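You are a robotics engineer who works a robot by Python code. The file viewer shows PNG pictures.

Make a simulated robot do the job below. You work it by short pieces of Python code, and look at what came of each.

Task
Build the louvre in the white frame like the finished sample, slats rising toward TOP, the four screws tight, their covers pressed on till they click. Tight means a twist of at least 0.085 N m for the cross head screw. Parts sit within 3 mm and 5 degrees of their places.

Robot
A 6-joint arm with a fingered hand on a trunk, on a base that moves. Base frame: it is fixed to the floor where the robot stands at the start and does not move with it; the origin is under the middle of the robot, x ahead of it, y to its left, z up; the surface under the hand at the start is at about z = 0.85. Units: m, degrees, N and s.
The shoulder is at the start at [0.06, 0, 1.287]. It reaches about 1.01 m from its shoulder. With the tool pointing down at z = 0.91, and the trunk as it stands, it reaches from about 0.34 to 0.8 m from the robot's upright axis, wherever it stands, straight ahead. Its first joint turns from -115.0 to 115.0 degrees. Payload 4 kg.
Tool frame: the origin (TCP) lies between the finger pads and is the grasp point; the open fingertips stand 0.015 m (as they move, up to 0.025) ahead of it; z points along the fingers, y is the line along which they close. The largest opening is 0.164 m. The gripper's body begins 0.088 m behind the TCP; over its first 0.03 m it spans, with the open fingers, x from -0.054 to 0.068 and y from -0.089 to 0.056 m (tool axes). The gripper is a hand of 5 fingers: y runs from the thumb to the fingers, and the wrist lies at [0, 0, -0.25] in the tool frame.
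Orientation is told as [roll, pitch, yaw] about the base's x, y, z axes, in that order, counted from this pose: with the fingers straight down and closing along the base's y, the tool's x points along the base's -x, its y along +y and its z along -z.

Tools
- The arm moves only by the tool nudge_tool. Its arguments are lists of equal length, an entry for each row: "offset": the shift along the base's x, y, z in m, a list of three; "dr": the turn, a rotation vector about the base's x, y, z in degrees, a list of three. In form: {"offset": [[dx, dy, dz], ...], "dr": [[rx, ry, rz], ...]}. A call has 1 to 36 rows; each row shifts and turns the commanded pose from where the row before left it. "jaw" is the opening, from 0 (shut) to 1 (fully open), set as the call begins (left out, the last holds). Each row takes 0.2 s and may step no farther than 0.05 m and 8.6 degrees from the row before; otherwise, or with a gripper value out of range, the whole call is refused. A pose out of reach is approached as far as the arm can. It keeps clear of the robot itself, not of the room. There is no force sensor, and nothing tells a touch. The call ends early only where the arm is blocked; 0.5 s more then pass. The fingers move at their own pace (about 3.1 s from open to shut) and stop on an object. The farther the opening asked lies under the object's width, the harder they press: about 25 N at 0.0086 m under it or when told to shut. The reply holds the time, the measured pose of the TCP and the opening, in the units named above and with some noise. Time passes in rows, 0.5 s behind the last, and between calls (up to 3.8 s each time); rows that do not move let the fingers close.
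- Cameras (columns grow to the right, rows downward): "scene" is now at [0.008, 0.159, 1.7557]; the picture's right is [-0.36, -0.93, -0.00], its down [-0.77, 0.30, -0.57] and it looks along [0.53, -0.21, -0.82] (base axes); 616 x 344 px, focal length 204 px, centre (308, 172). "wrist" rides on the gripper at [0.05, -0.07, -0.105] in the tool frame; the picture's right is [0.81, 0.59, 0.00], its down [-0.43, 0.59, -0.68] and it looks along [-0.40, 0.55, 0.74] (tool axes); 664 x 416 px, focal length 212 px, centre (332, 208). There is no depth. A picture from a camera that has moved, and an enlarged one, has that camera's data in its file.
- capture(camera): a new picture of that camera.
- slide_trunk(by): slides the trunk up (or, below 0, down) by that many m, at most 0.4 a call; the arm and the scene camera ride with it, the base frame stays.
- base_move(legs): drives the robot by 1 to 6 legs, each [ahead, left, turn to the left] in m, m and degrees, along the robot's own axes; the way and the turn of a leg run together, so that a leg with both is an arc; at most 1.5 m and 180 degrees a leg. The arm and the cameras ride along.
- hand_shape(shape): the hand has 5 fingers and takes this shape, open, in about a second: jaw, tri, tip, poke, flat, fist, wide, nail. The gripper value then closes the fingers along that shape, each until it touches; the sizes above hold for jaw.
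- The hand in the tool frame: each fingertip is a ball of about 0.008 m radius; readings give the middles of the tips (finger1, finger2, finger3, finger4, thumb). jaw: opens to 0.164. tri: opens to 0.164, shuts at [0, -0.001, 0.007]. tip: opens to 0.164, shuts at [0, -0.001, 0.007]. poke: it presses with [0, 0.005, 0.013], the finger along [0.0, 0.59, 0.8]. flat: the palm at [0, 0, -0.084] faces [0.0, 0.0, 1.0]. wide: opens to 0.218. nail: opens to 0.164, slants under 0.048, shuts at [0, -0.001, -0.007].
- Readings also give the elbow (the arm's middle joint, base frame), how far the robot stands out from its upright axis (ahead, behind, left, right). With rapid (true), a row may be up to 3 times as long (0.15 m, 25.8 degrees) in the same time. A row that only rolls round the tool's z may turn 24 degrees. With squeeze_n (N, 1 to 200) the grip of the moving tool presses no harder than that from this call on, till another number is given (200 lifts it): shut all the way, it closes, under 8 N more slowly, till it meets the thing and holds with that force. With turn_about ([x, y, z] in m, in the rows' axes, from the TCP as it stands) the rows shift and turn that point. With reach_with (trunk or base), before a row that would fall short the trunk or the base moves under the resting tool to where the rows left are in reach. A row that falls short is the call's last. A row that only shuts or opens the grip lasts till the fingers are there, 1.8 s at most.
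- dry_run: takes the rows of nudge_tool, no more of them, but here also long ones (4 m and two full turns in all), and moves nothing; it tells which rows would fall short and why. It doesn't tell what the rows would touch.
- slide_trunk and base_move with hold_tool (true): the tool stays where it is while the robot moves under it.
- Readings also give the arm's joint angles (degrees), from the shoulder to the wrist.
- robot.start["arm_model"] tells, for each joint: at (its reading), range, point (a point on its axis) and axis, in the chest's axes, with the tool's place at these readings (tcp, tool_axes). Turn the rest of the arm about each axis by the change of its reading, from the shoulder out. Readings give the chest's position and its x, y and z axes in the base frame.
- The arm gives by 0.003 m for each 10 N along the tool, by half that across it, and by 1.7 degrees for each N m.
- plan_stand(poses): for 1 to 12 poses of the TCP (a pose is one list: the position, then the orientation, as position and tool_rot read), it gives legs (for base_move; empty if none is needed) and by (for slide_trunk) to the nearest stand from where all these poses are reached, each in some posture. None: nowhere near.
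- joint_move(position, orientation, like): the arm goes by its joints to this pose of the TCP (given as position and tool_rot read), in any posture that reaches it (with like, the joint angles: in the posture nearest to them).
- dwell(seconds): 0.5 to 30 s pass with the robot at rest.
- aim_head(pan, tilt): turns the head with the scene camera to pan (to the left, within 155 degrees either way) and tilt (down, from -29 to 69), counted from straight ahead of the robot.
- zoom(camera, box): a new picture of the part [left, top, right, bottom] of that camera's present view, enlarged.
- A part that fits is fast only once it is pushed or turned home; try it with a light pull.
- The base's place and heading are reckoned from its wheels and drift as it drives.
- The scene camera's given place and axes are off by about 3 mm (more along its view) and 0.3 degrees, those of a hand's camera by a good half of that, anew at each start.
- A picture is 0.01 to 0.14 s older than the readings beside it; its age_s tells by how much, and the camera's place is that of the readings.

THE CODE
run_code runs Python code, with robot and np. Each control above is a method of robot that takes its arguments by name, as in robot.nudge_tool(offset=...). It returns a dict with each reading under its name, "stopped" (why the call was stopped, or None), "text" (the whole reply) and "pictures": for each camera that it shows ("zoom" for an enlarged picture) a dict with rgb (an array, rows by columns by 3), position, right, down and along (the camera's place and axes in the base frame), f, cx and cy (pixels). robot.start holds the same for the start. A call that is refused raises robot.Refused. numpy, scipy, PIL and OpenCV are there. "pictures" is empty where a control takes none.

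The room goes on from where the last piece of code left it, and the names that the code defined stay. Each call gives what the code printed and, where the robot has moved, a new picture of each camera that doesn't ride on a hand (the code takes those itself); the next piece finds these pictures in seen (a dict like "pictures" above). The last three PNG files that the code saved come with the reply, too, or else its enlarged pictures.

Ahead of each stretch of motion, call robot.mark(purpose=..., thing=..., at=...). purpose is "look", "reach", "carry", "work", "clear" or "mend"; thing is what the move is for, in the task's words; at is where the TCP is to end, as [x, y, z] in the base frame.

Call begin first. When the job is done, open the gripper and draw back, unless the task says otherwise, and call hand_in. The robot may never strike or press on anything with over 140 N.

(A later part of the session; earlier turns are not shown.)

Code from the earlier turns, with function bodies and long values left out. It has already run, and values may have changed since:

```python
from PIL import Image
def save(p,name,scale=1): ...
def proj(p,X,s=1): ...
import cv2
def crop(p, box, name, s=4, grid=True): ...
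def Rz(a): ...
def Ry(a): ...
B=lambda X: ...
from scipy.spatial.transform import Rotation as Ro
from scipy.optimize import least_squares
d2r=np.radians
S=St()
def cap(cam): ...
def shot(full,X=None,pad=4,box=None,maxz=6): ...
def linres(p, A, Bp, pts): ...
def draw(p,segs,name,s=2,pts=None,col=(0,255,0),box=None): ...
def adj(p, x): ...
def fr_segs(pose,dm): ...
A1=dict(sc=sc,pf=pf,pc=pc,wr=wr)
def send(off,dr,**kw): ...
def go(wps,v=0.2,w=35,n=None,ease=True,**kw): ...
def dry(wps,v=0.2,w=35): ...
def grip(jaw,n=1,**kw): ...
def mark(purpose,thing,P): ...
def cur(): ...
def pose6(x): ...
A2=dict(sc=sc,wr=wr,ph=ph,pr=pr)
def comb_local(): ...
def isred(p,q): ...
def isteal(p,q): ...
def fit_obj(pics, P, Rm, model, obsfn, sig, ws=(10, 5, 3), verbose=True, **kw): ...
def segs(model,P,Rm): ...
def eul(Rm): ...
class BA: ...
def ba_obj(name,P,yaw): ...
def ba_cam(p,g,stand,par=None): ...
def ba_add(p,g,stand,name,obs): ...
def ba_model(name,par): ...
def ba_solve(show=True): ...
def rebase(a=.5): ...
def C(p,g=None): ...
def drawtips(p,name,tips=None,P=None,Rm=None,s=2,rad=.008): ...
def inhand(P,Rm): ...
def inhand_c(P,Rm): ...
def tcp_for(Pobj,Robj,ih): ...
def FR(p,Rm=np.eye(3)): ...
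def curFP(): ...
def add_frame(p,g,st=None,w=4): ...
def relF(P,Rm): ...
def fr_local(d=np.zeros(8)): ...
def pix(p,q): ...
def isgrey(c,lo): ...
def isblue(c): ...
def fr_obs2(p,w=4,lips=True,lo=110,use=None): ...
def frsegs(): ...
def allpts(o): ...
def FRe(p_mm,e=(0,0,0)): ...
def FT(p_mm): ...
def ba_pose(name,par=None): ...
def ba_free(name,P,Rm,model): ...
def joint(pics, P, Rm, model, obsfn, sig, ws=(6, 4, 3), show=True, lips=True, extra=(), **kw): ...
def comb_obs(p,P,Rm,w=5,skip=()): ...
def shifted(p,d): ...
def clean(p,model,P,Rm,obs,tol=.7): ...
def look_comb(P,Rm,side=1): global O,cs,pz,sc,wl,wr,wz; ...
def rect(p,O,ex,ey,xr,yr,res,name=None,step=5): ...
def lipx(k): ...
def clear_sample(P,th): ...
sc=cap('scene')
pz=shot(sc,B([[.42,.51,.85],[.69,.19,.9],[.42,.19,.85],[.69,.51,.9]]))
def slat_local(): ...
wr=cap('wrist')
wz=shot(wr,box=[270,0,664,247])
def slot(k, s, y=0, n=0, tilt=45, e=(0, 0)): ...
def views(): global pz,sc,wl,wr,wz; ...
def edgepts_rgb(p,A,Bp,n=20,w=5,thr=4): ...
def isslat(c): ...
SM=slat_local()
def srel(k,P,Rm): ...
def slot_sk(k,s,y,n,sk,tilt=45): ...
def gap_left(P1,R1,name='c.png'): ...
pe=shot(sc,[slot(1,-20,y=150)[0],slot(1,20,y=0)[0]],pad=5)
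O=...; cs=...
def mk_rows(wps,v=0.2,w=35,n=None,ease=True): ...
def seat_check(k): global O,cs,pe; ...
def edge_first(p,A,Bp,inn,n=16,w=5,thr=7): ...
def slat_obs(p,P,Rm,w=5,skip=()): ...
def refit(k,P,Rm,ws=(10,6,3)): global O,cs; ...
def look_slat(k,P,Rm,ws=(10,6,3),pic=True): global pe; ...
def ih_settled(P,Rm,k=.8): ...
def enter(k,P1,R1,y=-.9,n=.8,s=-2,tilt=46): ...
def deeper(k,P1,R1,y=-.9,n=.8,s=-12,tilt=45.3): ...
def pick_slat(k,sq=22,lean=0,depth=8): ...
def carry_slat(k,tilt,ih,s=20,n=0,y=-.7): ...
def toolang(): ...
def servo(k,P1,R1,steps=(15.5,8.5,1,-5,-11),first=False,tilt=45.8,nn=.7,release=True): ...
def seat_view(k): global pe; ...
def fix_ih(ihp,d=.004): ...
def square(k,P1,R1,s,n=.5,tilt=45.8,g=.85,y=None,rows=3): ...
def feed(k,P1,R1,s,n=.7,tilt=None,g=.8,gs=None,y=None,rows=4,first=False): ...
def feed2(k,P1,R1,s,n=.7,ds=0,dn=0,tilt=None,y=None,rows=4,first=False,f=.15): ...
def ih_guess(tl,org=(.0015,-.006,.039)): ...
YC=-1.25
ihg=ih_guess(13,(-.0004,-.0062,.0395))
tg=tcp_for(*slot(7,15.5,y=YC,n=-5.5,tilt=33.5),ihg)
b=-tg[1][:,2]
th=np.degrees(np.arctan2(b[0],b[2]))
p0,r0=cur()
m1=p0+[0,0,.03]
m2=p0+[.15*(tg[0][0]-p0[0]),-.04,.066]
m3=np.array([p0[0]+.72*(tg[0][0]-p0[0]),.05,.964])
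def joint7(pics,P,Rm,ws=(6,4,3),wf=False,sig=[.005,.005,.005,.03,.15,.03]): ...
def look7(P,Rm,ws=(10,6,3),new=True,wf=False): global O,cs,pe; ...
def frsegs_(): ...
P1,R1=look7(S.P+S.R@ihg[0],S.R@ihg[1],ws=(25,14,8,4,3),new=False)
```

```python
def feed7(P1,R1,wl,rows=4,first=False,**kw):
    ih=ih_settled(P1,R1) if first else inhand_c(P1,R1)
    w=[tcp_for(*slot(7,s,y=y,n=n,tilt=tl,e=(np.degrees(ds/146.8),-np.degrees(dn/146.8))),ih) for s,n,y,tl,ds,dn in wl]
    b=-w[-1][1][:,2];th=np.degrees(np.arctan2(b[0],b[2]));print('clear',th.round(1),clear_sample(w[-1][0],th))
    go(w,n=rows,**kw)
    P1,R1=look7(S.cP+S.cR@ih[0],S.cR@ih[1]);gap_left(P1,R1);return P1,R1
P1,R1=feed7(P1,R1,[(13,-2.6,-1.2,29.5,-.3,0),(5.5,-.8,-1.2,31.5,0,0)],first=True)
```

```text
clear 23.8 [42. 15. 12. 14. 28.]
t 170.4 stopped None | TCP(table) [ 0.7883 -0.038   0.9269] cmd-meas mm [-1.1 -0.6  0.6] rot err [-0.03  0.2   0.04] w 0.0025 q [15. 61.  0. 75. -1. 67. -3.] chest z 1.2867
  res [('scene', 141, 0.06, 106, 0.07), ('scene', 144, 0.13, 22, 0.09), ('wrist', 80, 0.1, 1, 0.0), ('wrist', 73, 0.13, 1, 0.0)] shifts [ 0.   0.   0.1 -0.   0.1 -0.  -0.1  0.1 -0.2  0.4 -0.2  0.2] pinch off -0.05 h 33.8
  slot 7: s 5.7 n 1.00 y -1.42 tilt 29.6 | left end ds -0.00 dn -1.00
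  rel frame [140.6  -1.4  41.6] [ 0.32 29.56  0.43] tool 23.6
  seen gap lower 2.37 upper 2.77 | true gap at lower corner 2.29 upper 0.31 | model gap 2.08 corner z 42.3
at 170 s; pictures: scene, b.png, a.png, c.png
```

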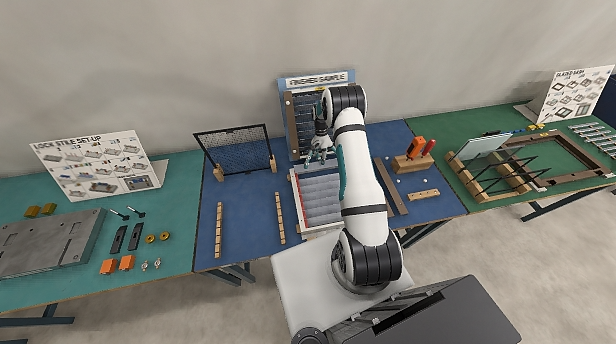

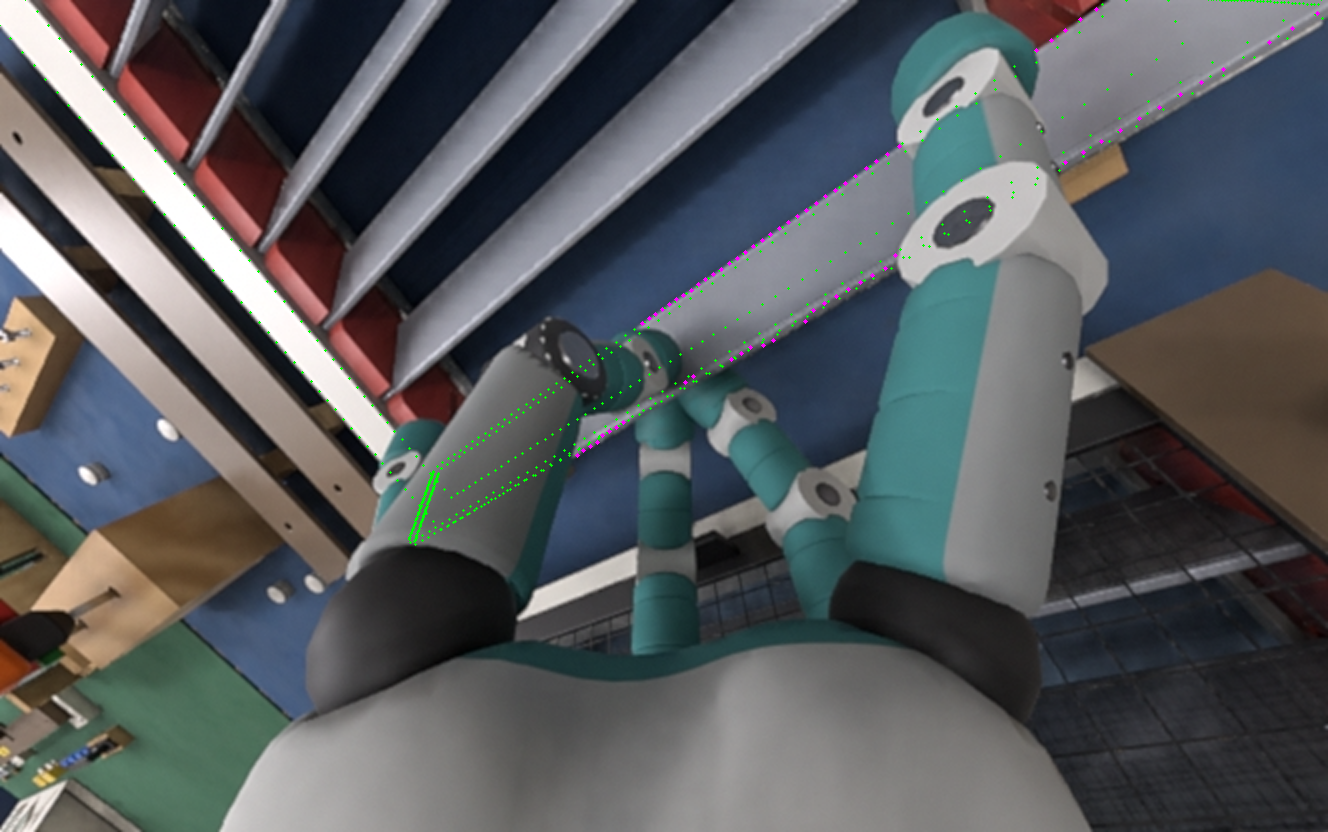

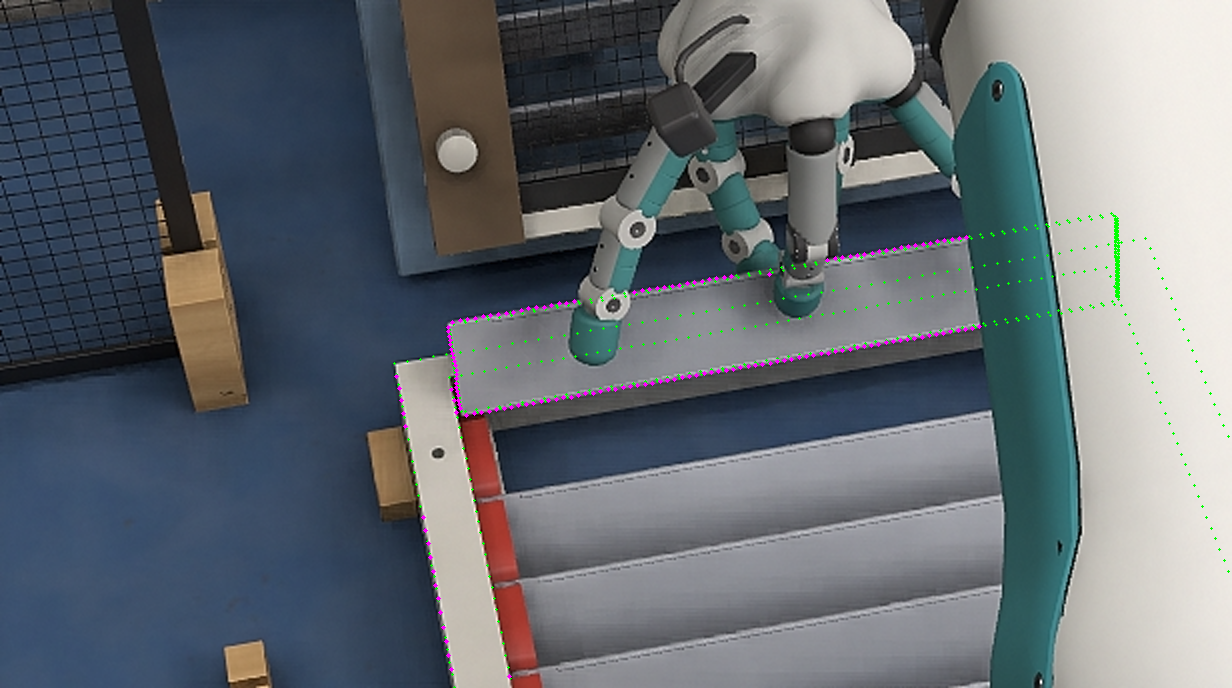

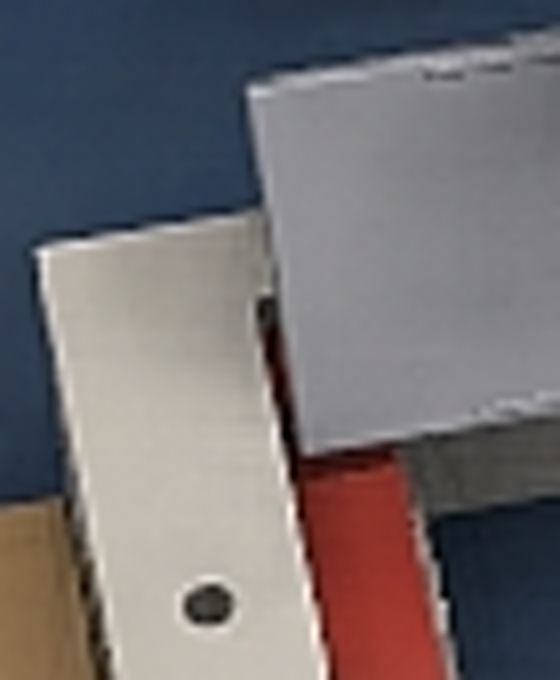

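```python
P1,R1=feed7(P1,R1,[(3.5,.6,-1.3,30,0,-.5),(-1.2,.7,-1.3,31,0,-.3)],rows=3)
```

```text
clear 25.2 [43. 15. 11. 12. 23.]
t 171.3 stopped None | TCP(table) [ 0.7856 -0.0372  0.9225] cmd-meas mm [-2.6 -1.1 -0.2] rot err [ 0.02  0.03 -0.24] w 0.0022 q [14. 62.  0. 74. -1. 69. -3.] chest z 1.2868
  res [('scene', 141, 0.11, 98, 0.08), ('scene', 140, 0.15, 24, 0.11), ('wrist', 82, 0.14, 1, 0.0), ('wrist', 71, 0.12, 1, 0.0)] shifts [ 0.1  0.1  0.1 -0.1  0.1 -0.1  0.3  0.9 -0.3  0.1  0.2  0.7] pinch off 0.21 h 34.1
  slot 7: s 0.1 n 1.48 y -0.31 tilt 30.2 | left end ds 2.97 dn -2.45
  rel frame [137.   -0.3  37.3] [ 1.73 30.16  0.73] tool 25.2
  seen gap lower 1.51 upper 2.49 | true gap at lower corner 1.62 upper 0.03 | model gap 1.11 corner z 41.1
at 171 s; pictures: scene, b.png, a.png, c.png
```

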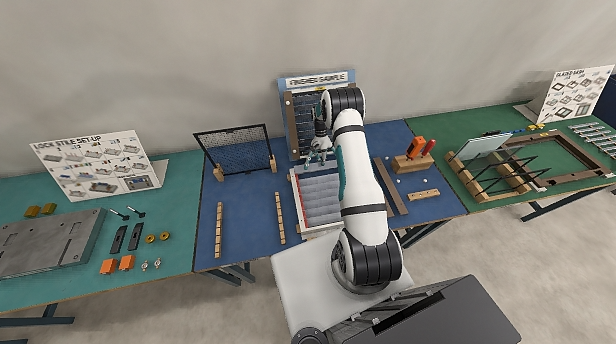

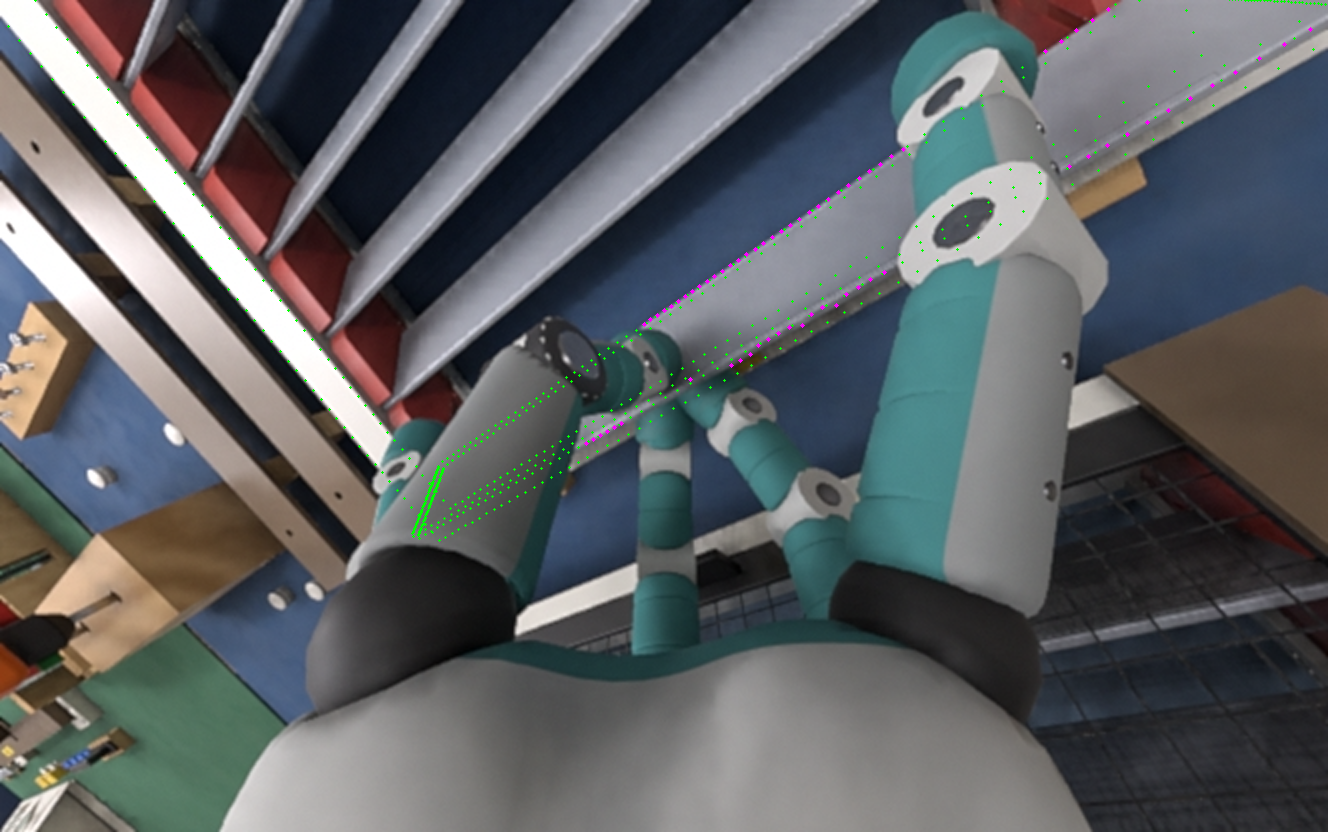

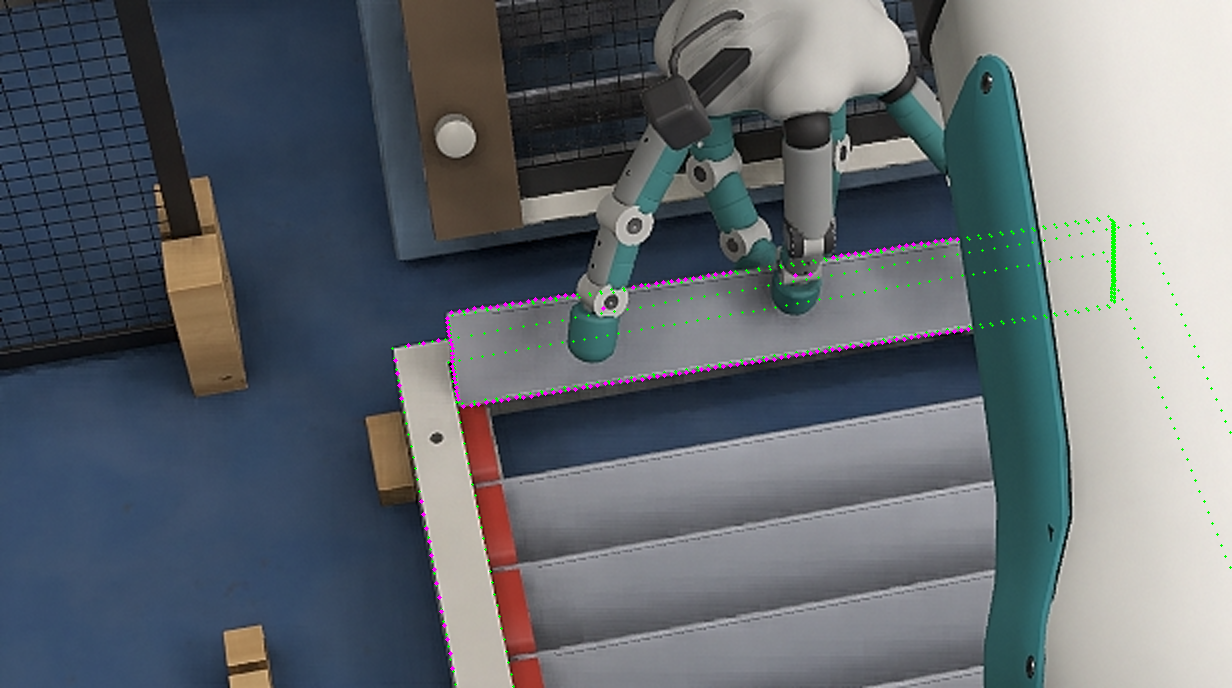

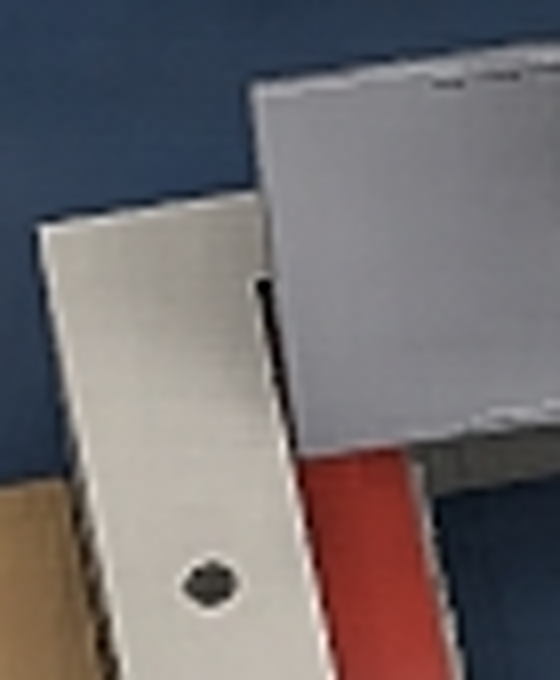

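```python
mark('clear','slat 7 in its slots',cur()[0]);r=grip(0.05,n=2);print(r['fingertips'])
views();pe=shot(sc,[slot(7,-20,y=150)[0],slot(7,30,y=0)[0]],pad=5);c=ba_cam(pe,'S5',None)
P,Rm=slot(7,-39.3,n=.7,y=YC);draw(c,[segs(SM,P,Rm)[4]],'a.png');save(wr,'b.png',2)
```

```text
t 172.8 stopped None | TCP(table) [ 0.7853 -0.0392  0.9233] cmd-meas mm [-2.3  0.8 -1. ] rot err [ 0.02  0.03 -0.24] w 0.0079 q [14. 62.  0. 74. -1. 69. -3.] chest z 1.2867
[[0.1006, -0.0331, -0.0014], [0.0075, 0.0099, 0.007], [-0.0078, 0.0094, 0.0061], [-0.1004, -0.0323, -0.001], [0.0005, -0.0107, 0.0063]]
at 173 s; pictures: scene, a.png, b.png
```

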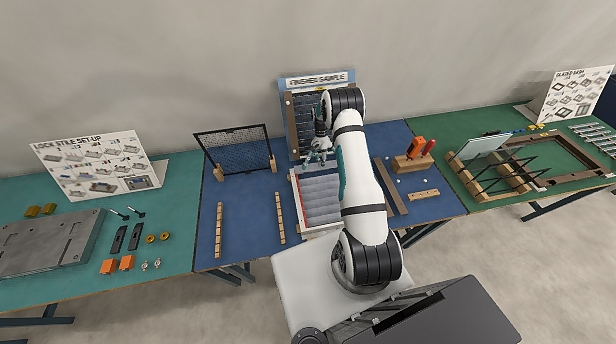

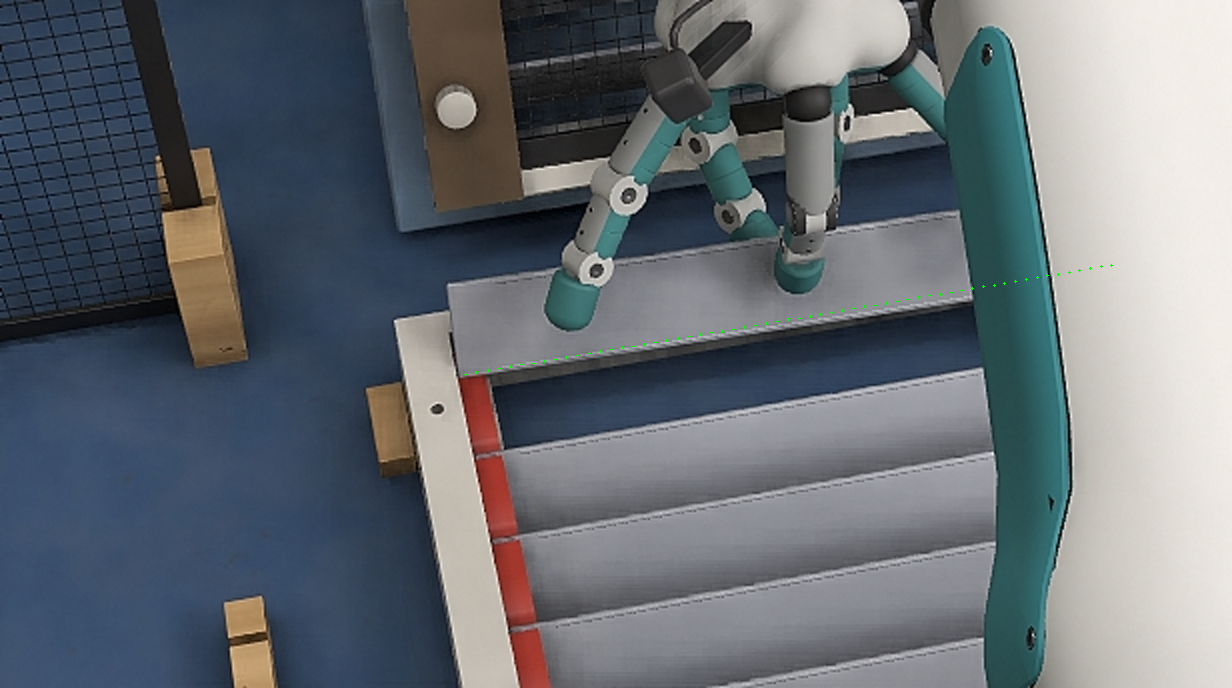

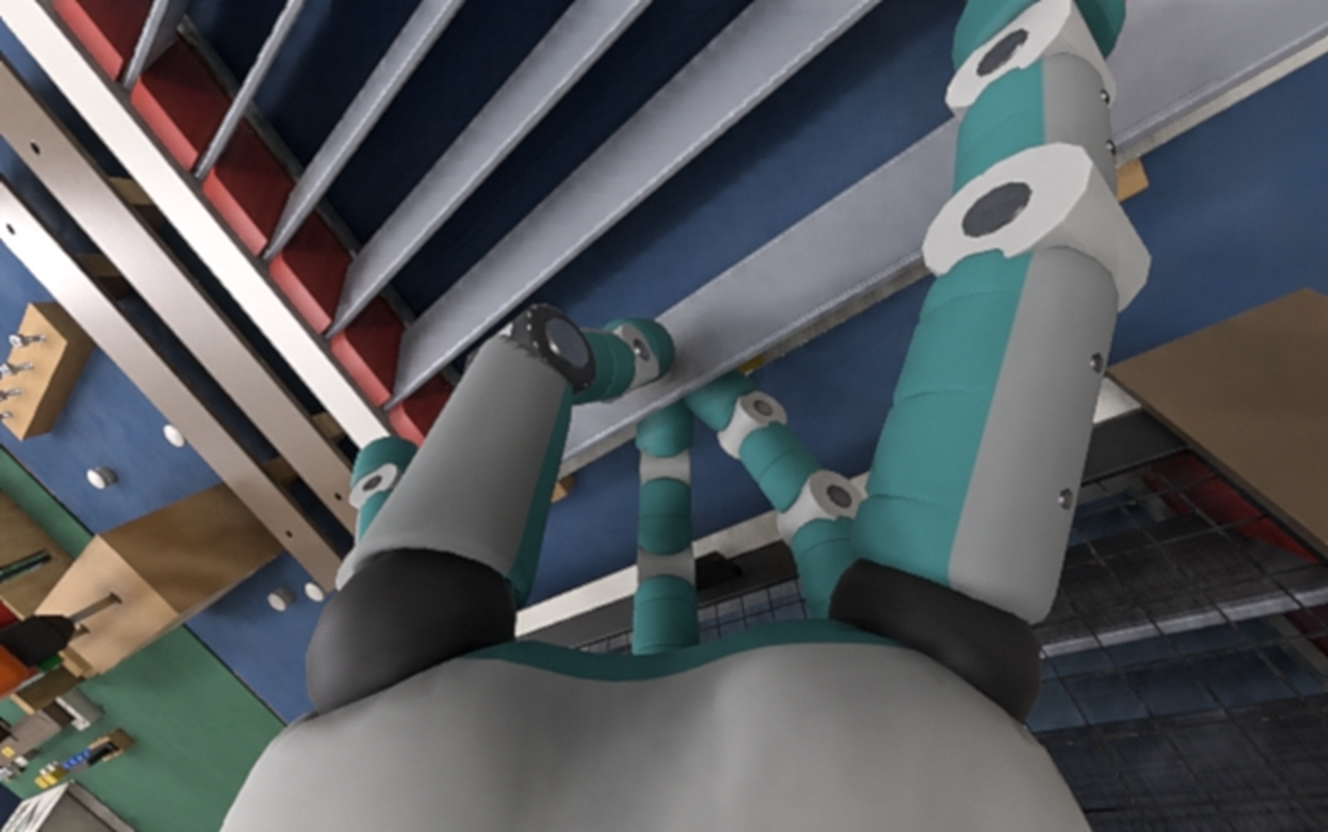

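```python
z6=shot(sc,[slot(7,0,y=146)[0]],pad=1);c=ba_cam(z6,'S5',None)
PF,RF=ba_pose('frame')
def fp(x,y,z): return PF+RF@np.array([x,y,z])/1000
q=proj(c,fp(136,143,42.2)).astype(int);print(q,c['f'])
crop(c,(q[0]-40,q[1]-30,q[0]+50,q[1]+35),'c.png',12,grid=False)
im=np.array(Image.open('c.png'))
for X,col in((fp(lipx(7),135.5,42.2),(0,255,0)),(fp(lipx(7),146,42.2),(0,255,0)),(fp(lipx(6),135.5,42.2),(0,255,0))):
    u=(proj(c,X)-[q[0]-40,q[1]-30])*12;cv2.circle(im,(int(u[0]),int(u[1])),3,col,-1)
Image.fromarray(im).save('c.png')
wz2=shot(wr,box=[440,0,664,140]);save(wz2,'b.png',2)
```

```text
[313 169] 1220.3
at 173 s; pictures: c.png, b.png
```

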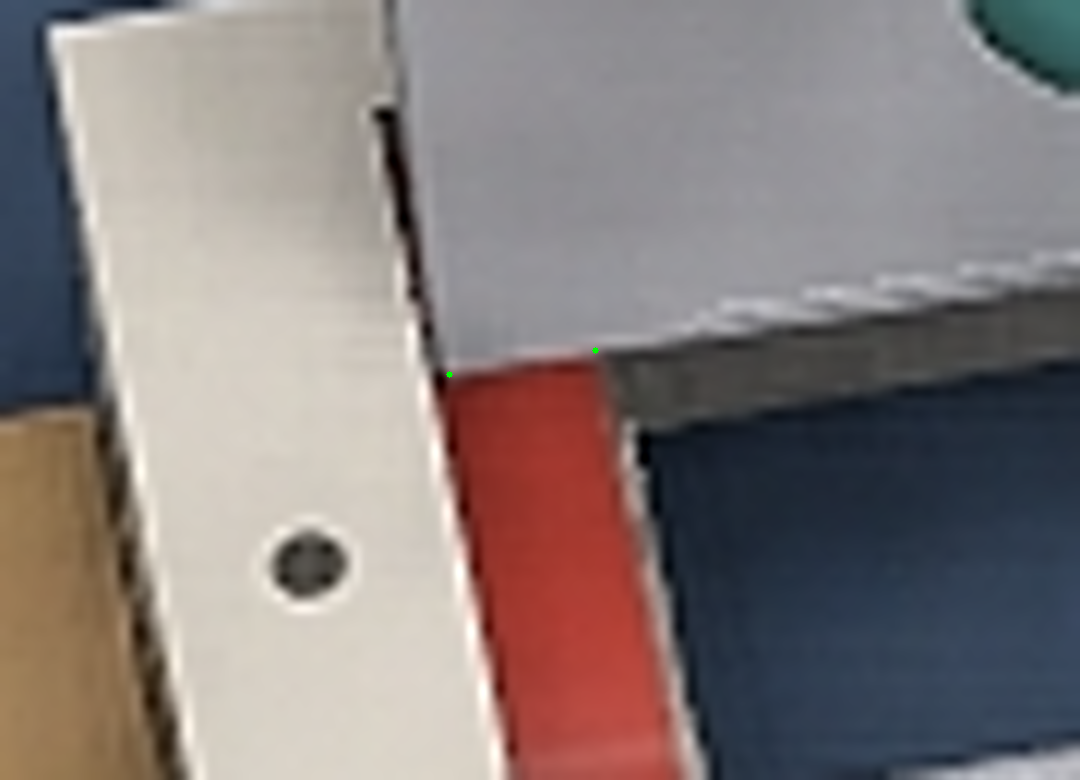

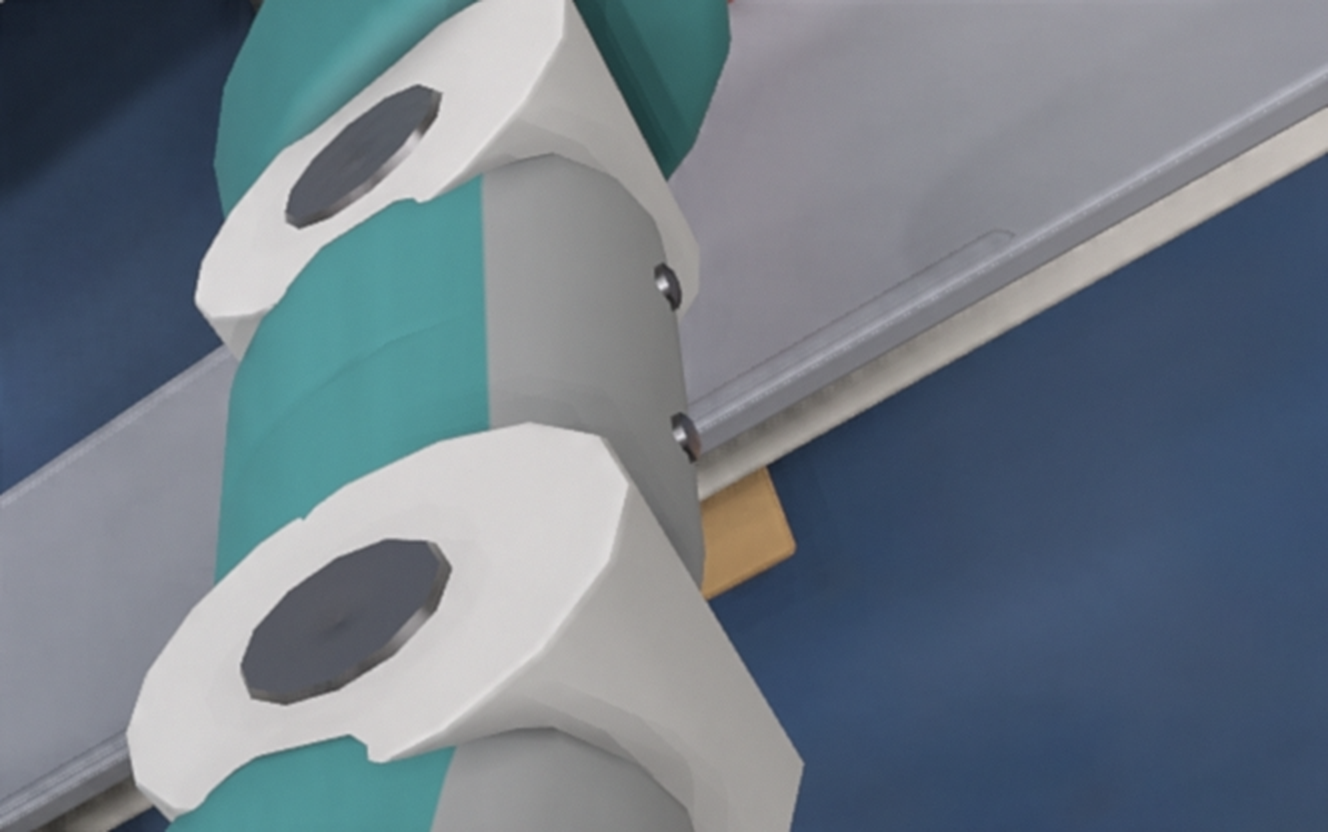

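```python
mark('mend','slat 7, left end off the lip',cur()[0]+[.0005,0,-.002])
r=grip(0,n=1,squeeze_n=14);print(r['fingertips'])
p0,r0=cur();Y=Rz(d2r(-.6))
go([(p0+[.0025,-.0002,0],Y@r0),(p0+[.0012,-.0003,-.0025],Y@r0)],n=3)
def corner(name='c.png',k=7):
    z6=shot(cap('scene'),[slot(k,0,y=146)[0]],pad=1);c=ba_cam(z6,'S5',None)
    q=proj(c,fp(lipx(k),143,42.2)).astype(int);crop(c,(q[0]-40,q[1]-50,q[0]+60,q[1]+35),name,8,grid=False)
views();pe=shot(sc,[slot(7,-20,y=150)[0],slot(7,30,y=0)[0]],pad=5);c=ba_cam(pe,'S5',None)
P,Rm=slot(7,-39.3,n=.7,y=YC);draw(c,[segs(SM,P,Rm)[4]],'a.png');save(wr,'b.png',2);corner()
```

```text
t 173.7 stopped None | TCP(table) [ 0.7853 -0.0393  0.923 ] cmd-meas mm [-2.3  0.9 -0.7] rot err [ 0.02  0.03 -0.24] w 0.0018 q [14. 62.  0. 74. -1. 69. -3.] chest z 1.2867
[[0.109, -0.0339, -0.0069], [0.0062, 0.007, 0.0066], [-0.006, 0.0079, 0.0072], [-0.1102, -0.0362, -0.007], [0.0001, -0.0071, 0.0061]]
t 174.8 stopped None | TCP(table) [ 0.7862 -0.0384  0.9194] cmd-meas mm [-2.  -0.2  0.4] rot err [ 0.02  0.03 -0.24] w 0.0019 q [15. 63.  0. 73. -1. 69. -2.] chest z 1.2867
at 175 s; pictures: scene, a.png, b.png, c.png
```

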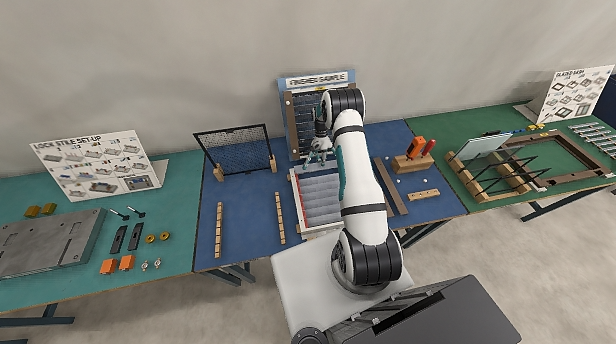

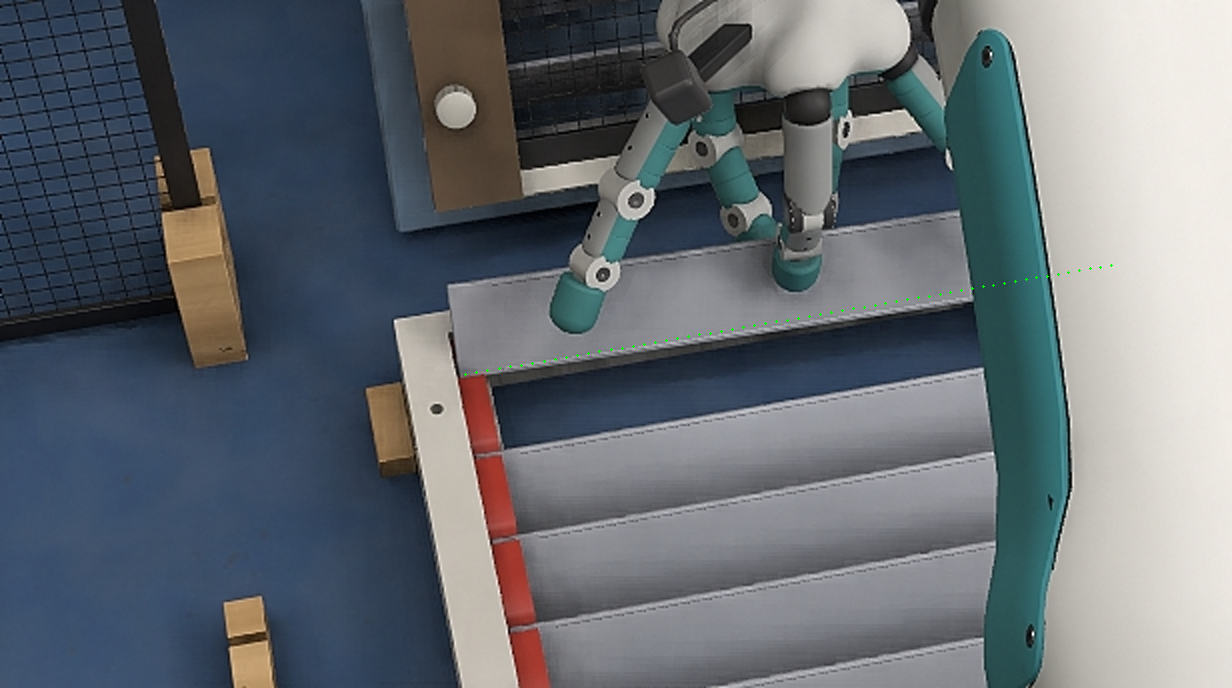

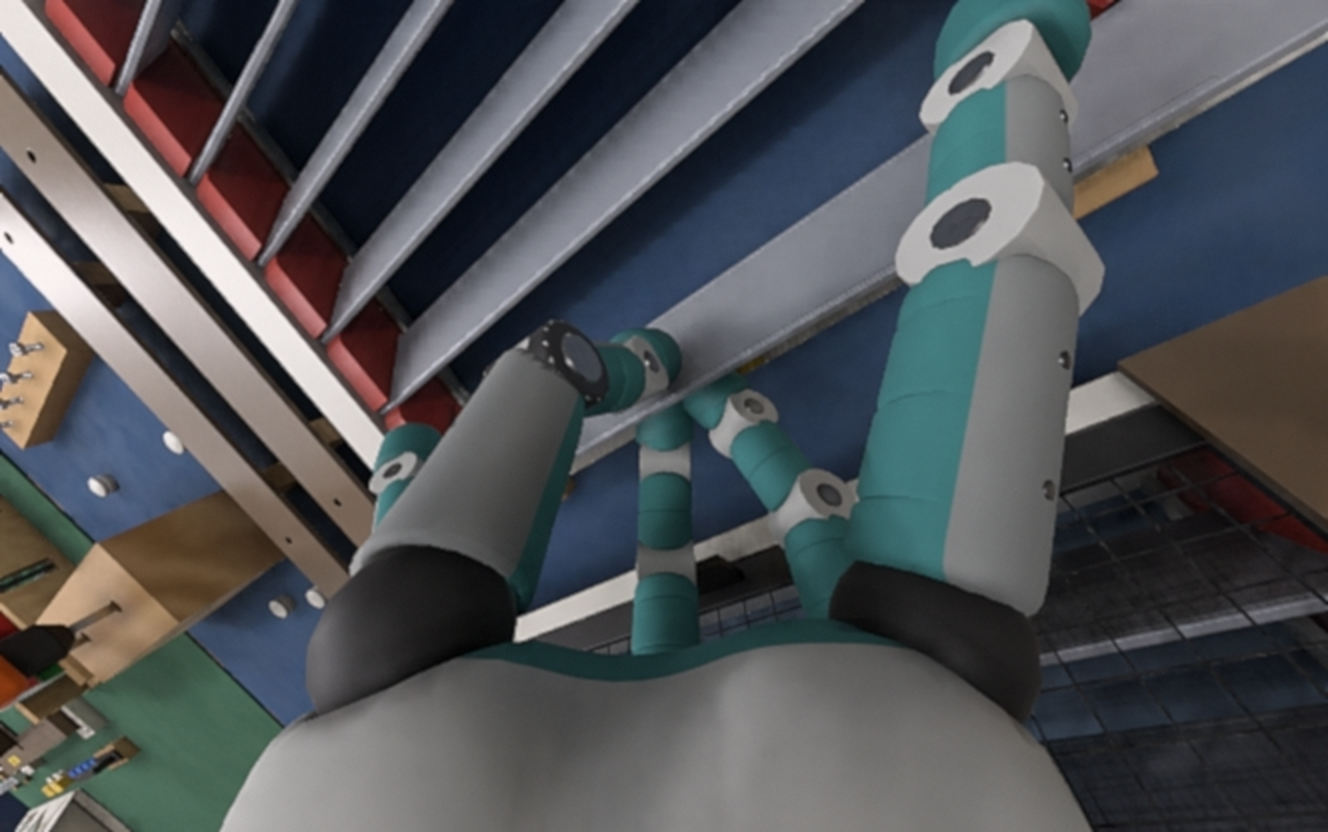

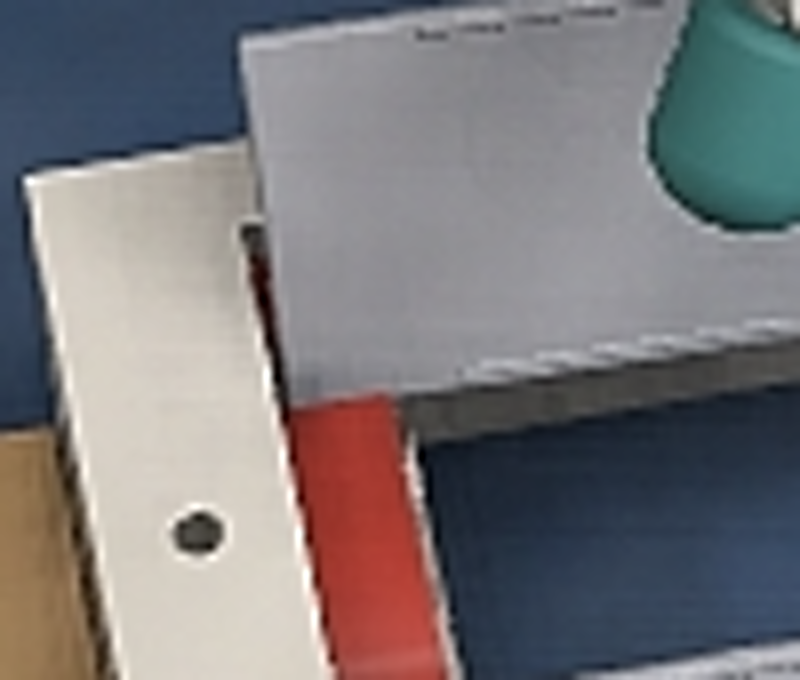

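```python
mark('clear','slat 7 in its slots',cur()[0]);r=grip(0.06,n=1);print(r['fingertips'])
views();pe=shot(sc,[slot(7,-20,y=150)[0],slot(7,30,y=0)[0]],pad=5);c=ba_cam(pe,'S5',None)
P,Rm=slot(7,-39.3,n=.7,y=YC);draw(c,[segs(SM,P,Rm)[4]],'a.png');save(wr,'b.png',2);corner()
```

```text
t 175.9 stopped None | TCP(table) [ 0.7861 -0.0384  0.9199] cmd-meas mm [-1.9 -0.3 -0.1] rot err [ 0.12  0.12 -0.24] w 0.0087 q [15. 63.  0. 73. -1. 69. -2.] chest z 1.2868
[[0.098, -0.0322, 0.0011], [0.008, 0.0093, 0.0068], [-0.0085, 0.009, 0.0061], [-0.0925, -0.0299, 0.004], [-0.0005, -0.0119, 0.005]]
at 176 s; pictures: scene, a.png, b.png, c.png
```

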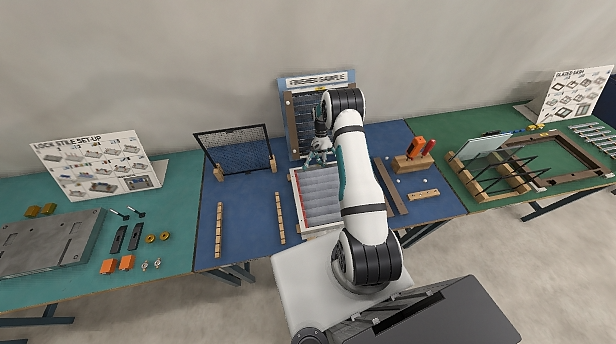

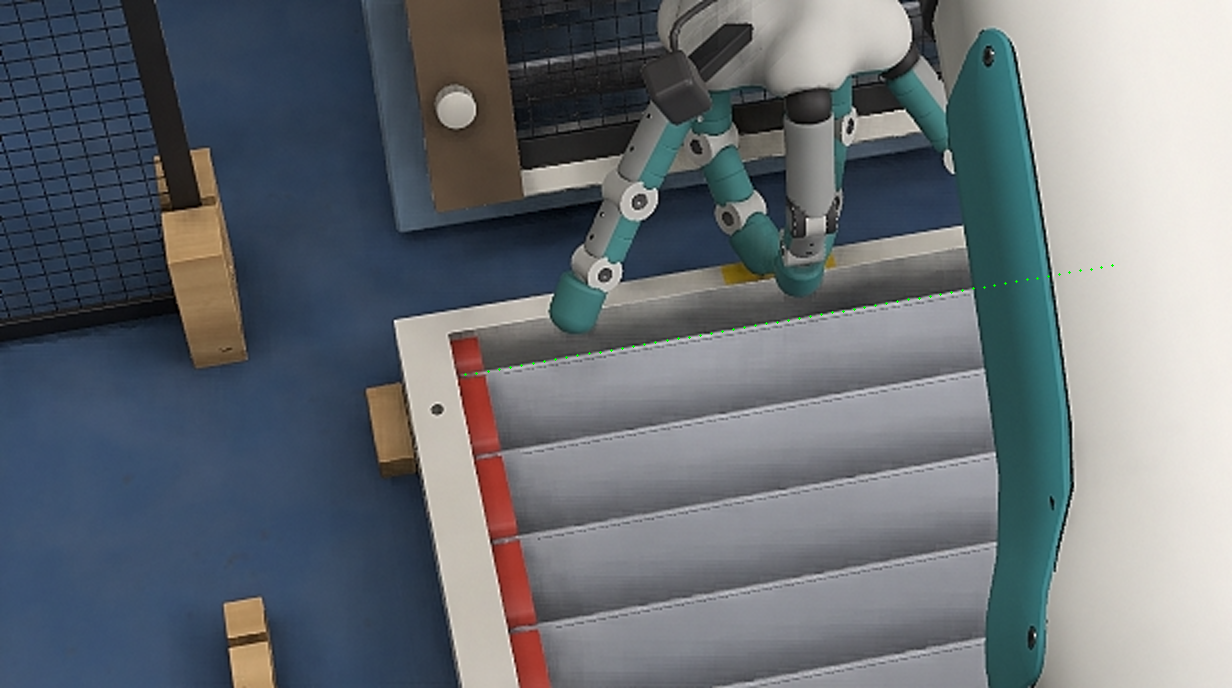

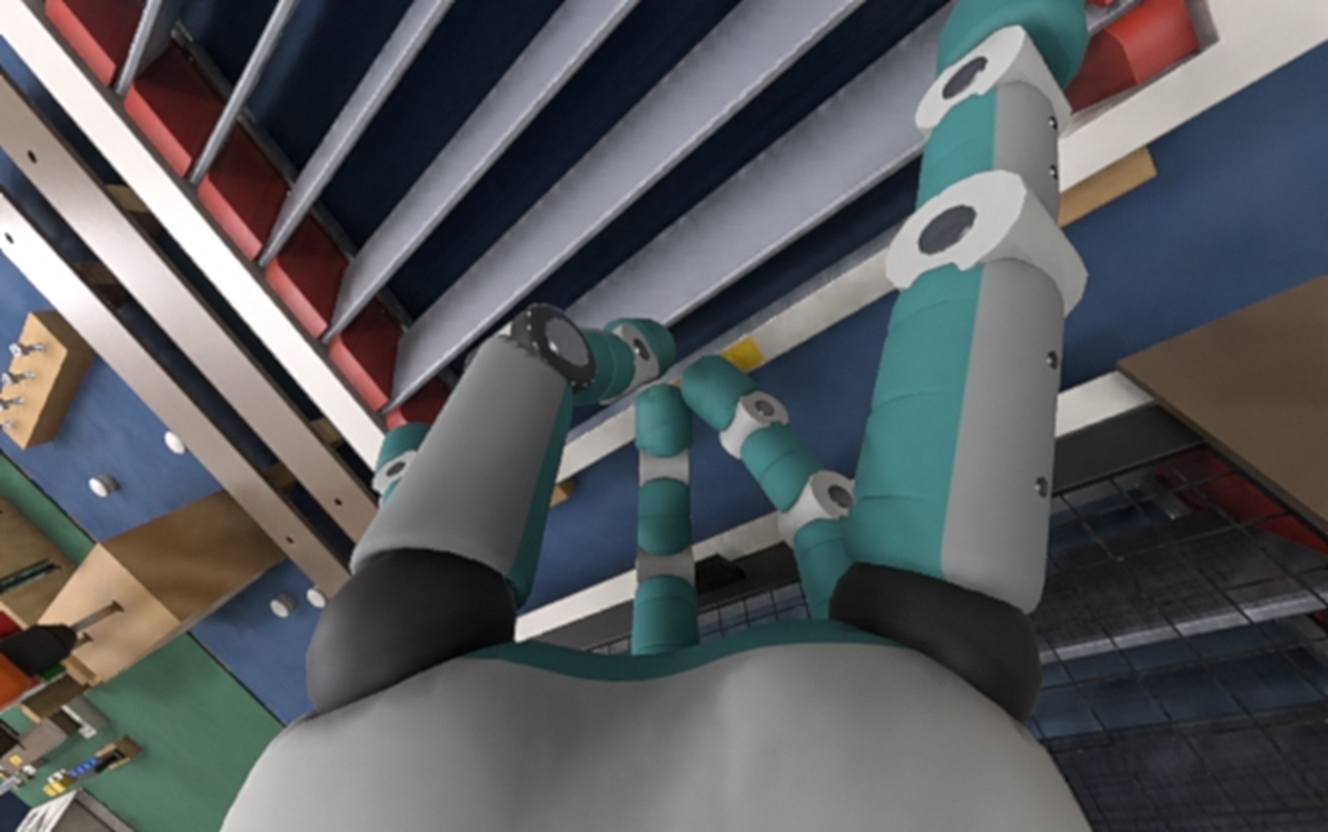

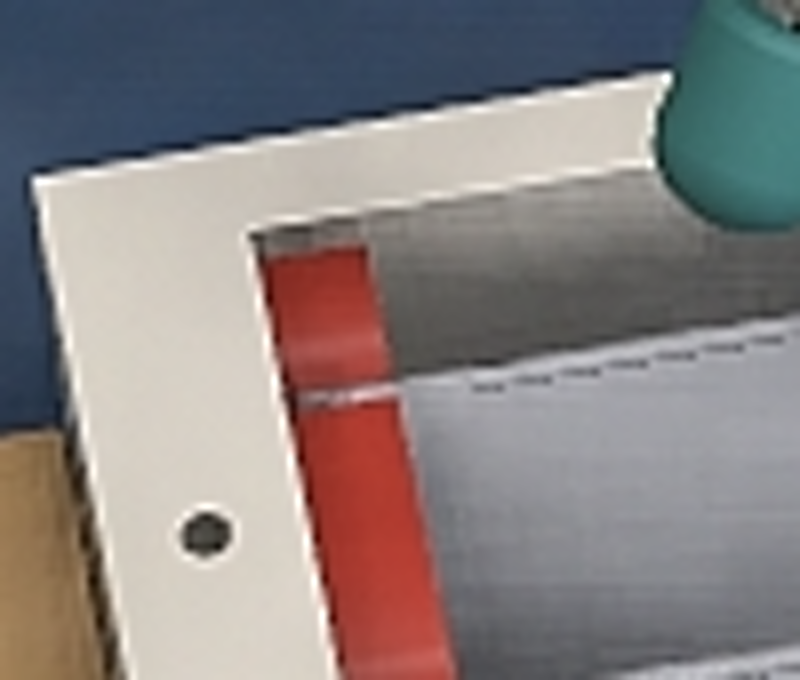

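```python
sc=cap('scene');S.stand
Xm=[B(np.array(x)) for x in ([.858,.354+.17,1.18],[.858,.354-.17,1.18],[.858,.354+.17,.85],[.858,.354-.17,.85])]
m0=shot(sc,Xm,pad=4);save(m0,'a.png',2)
m1=shot(sc,[B(np.array([.858,.354,1.16]))],pad=1);save(m1,'b.png',2)
m2=shot(sc,[B(np.array([.858,.354,.87]))],pad=1);save(m2,'c.png',2)
A5=dict(sc=sc,wr=wr,m0=m0,m1=m1,m2=m2)
print(S.stand,BA.par[S.stand],list(BA.par.keys()),list(A1.keys()),list(A2.keys()))
```

```text
Traceback (most recent call last):
  File "code112", line 8, in <module>
    print(S.stand,BA.par[S.stand],list(BA.par.keys()),list(A1.keys()),list(A2.keys()))
                  ~~~~~~^^^^^^^^^
KeyError: None
at 176 s; pictures: a.png, b.png, c.png
```

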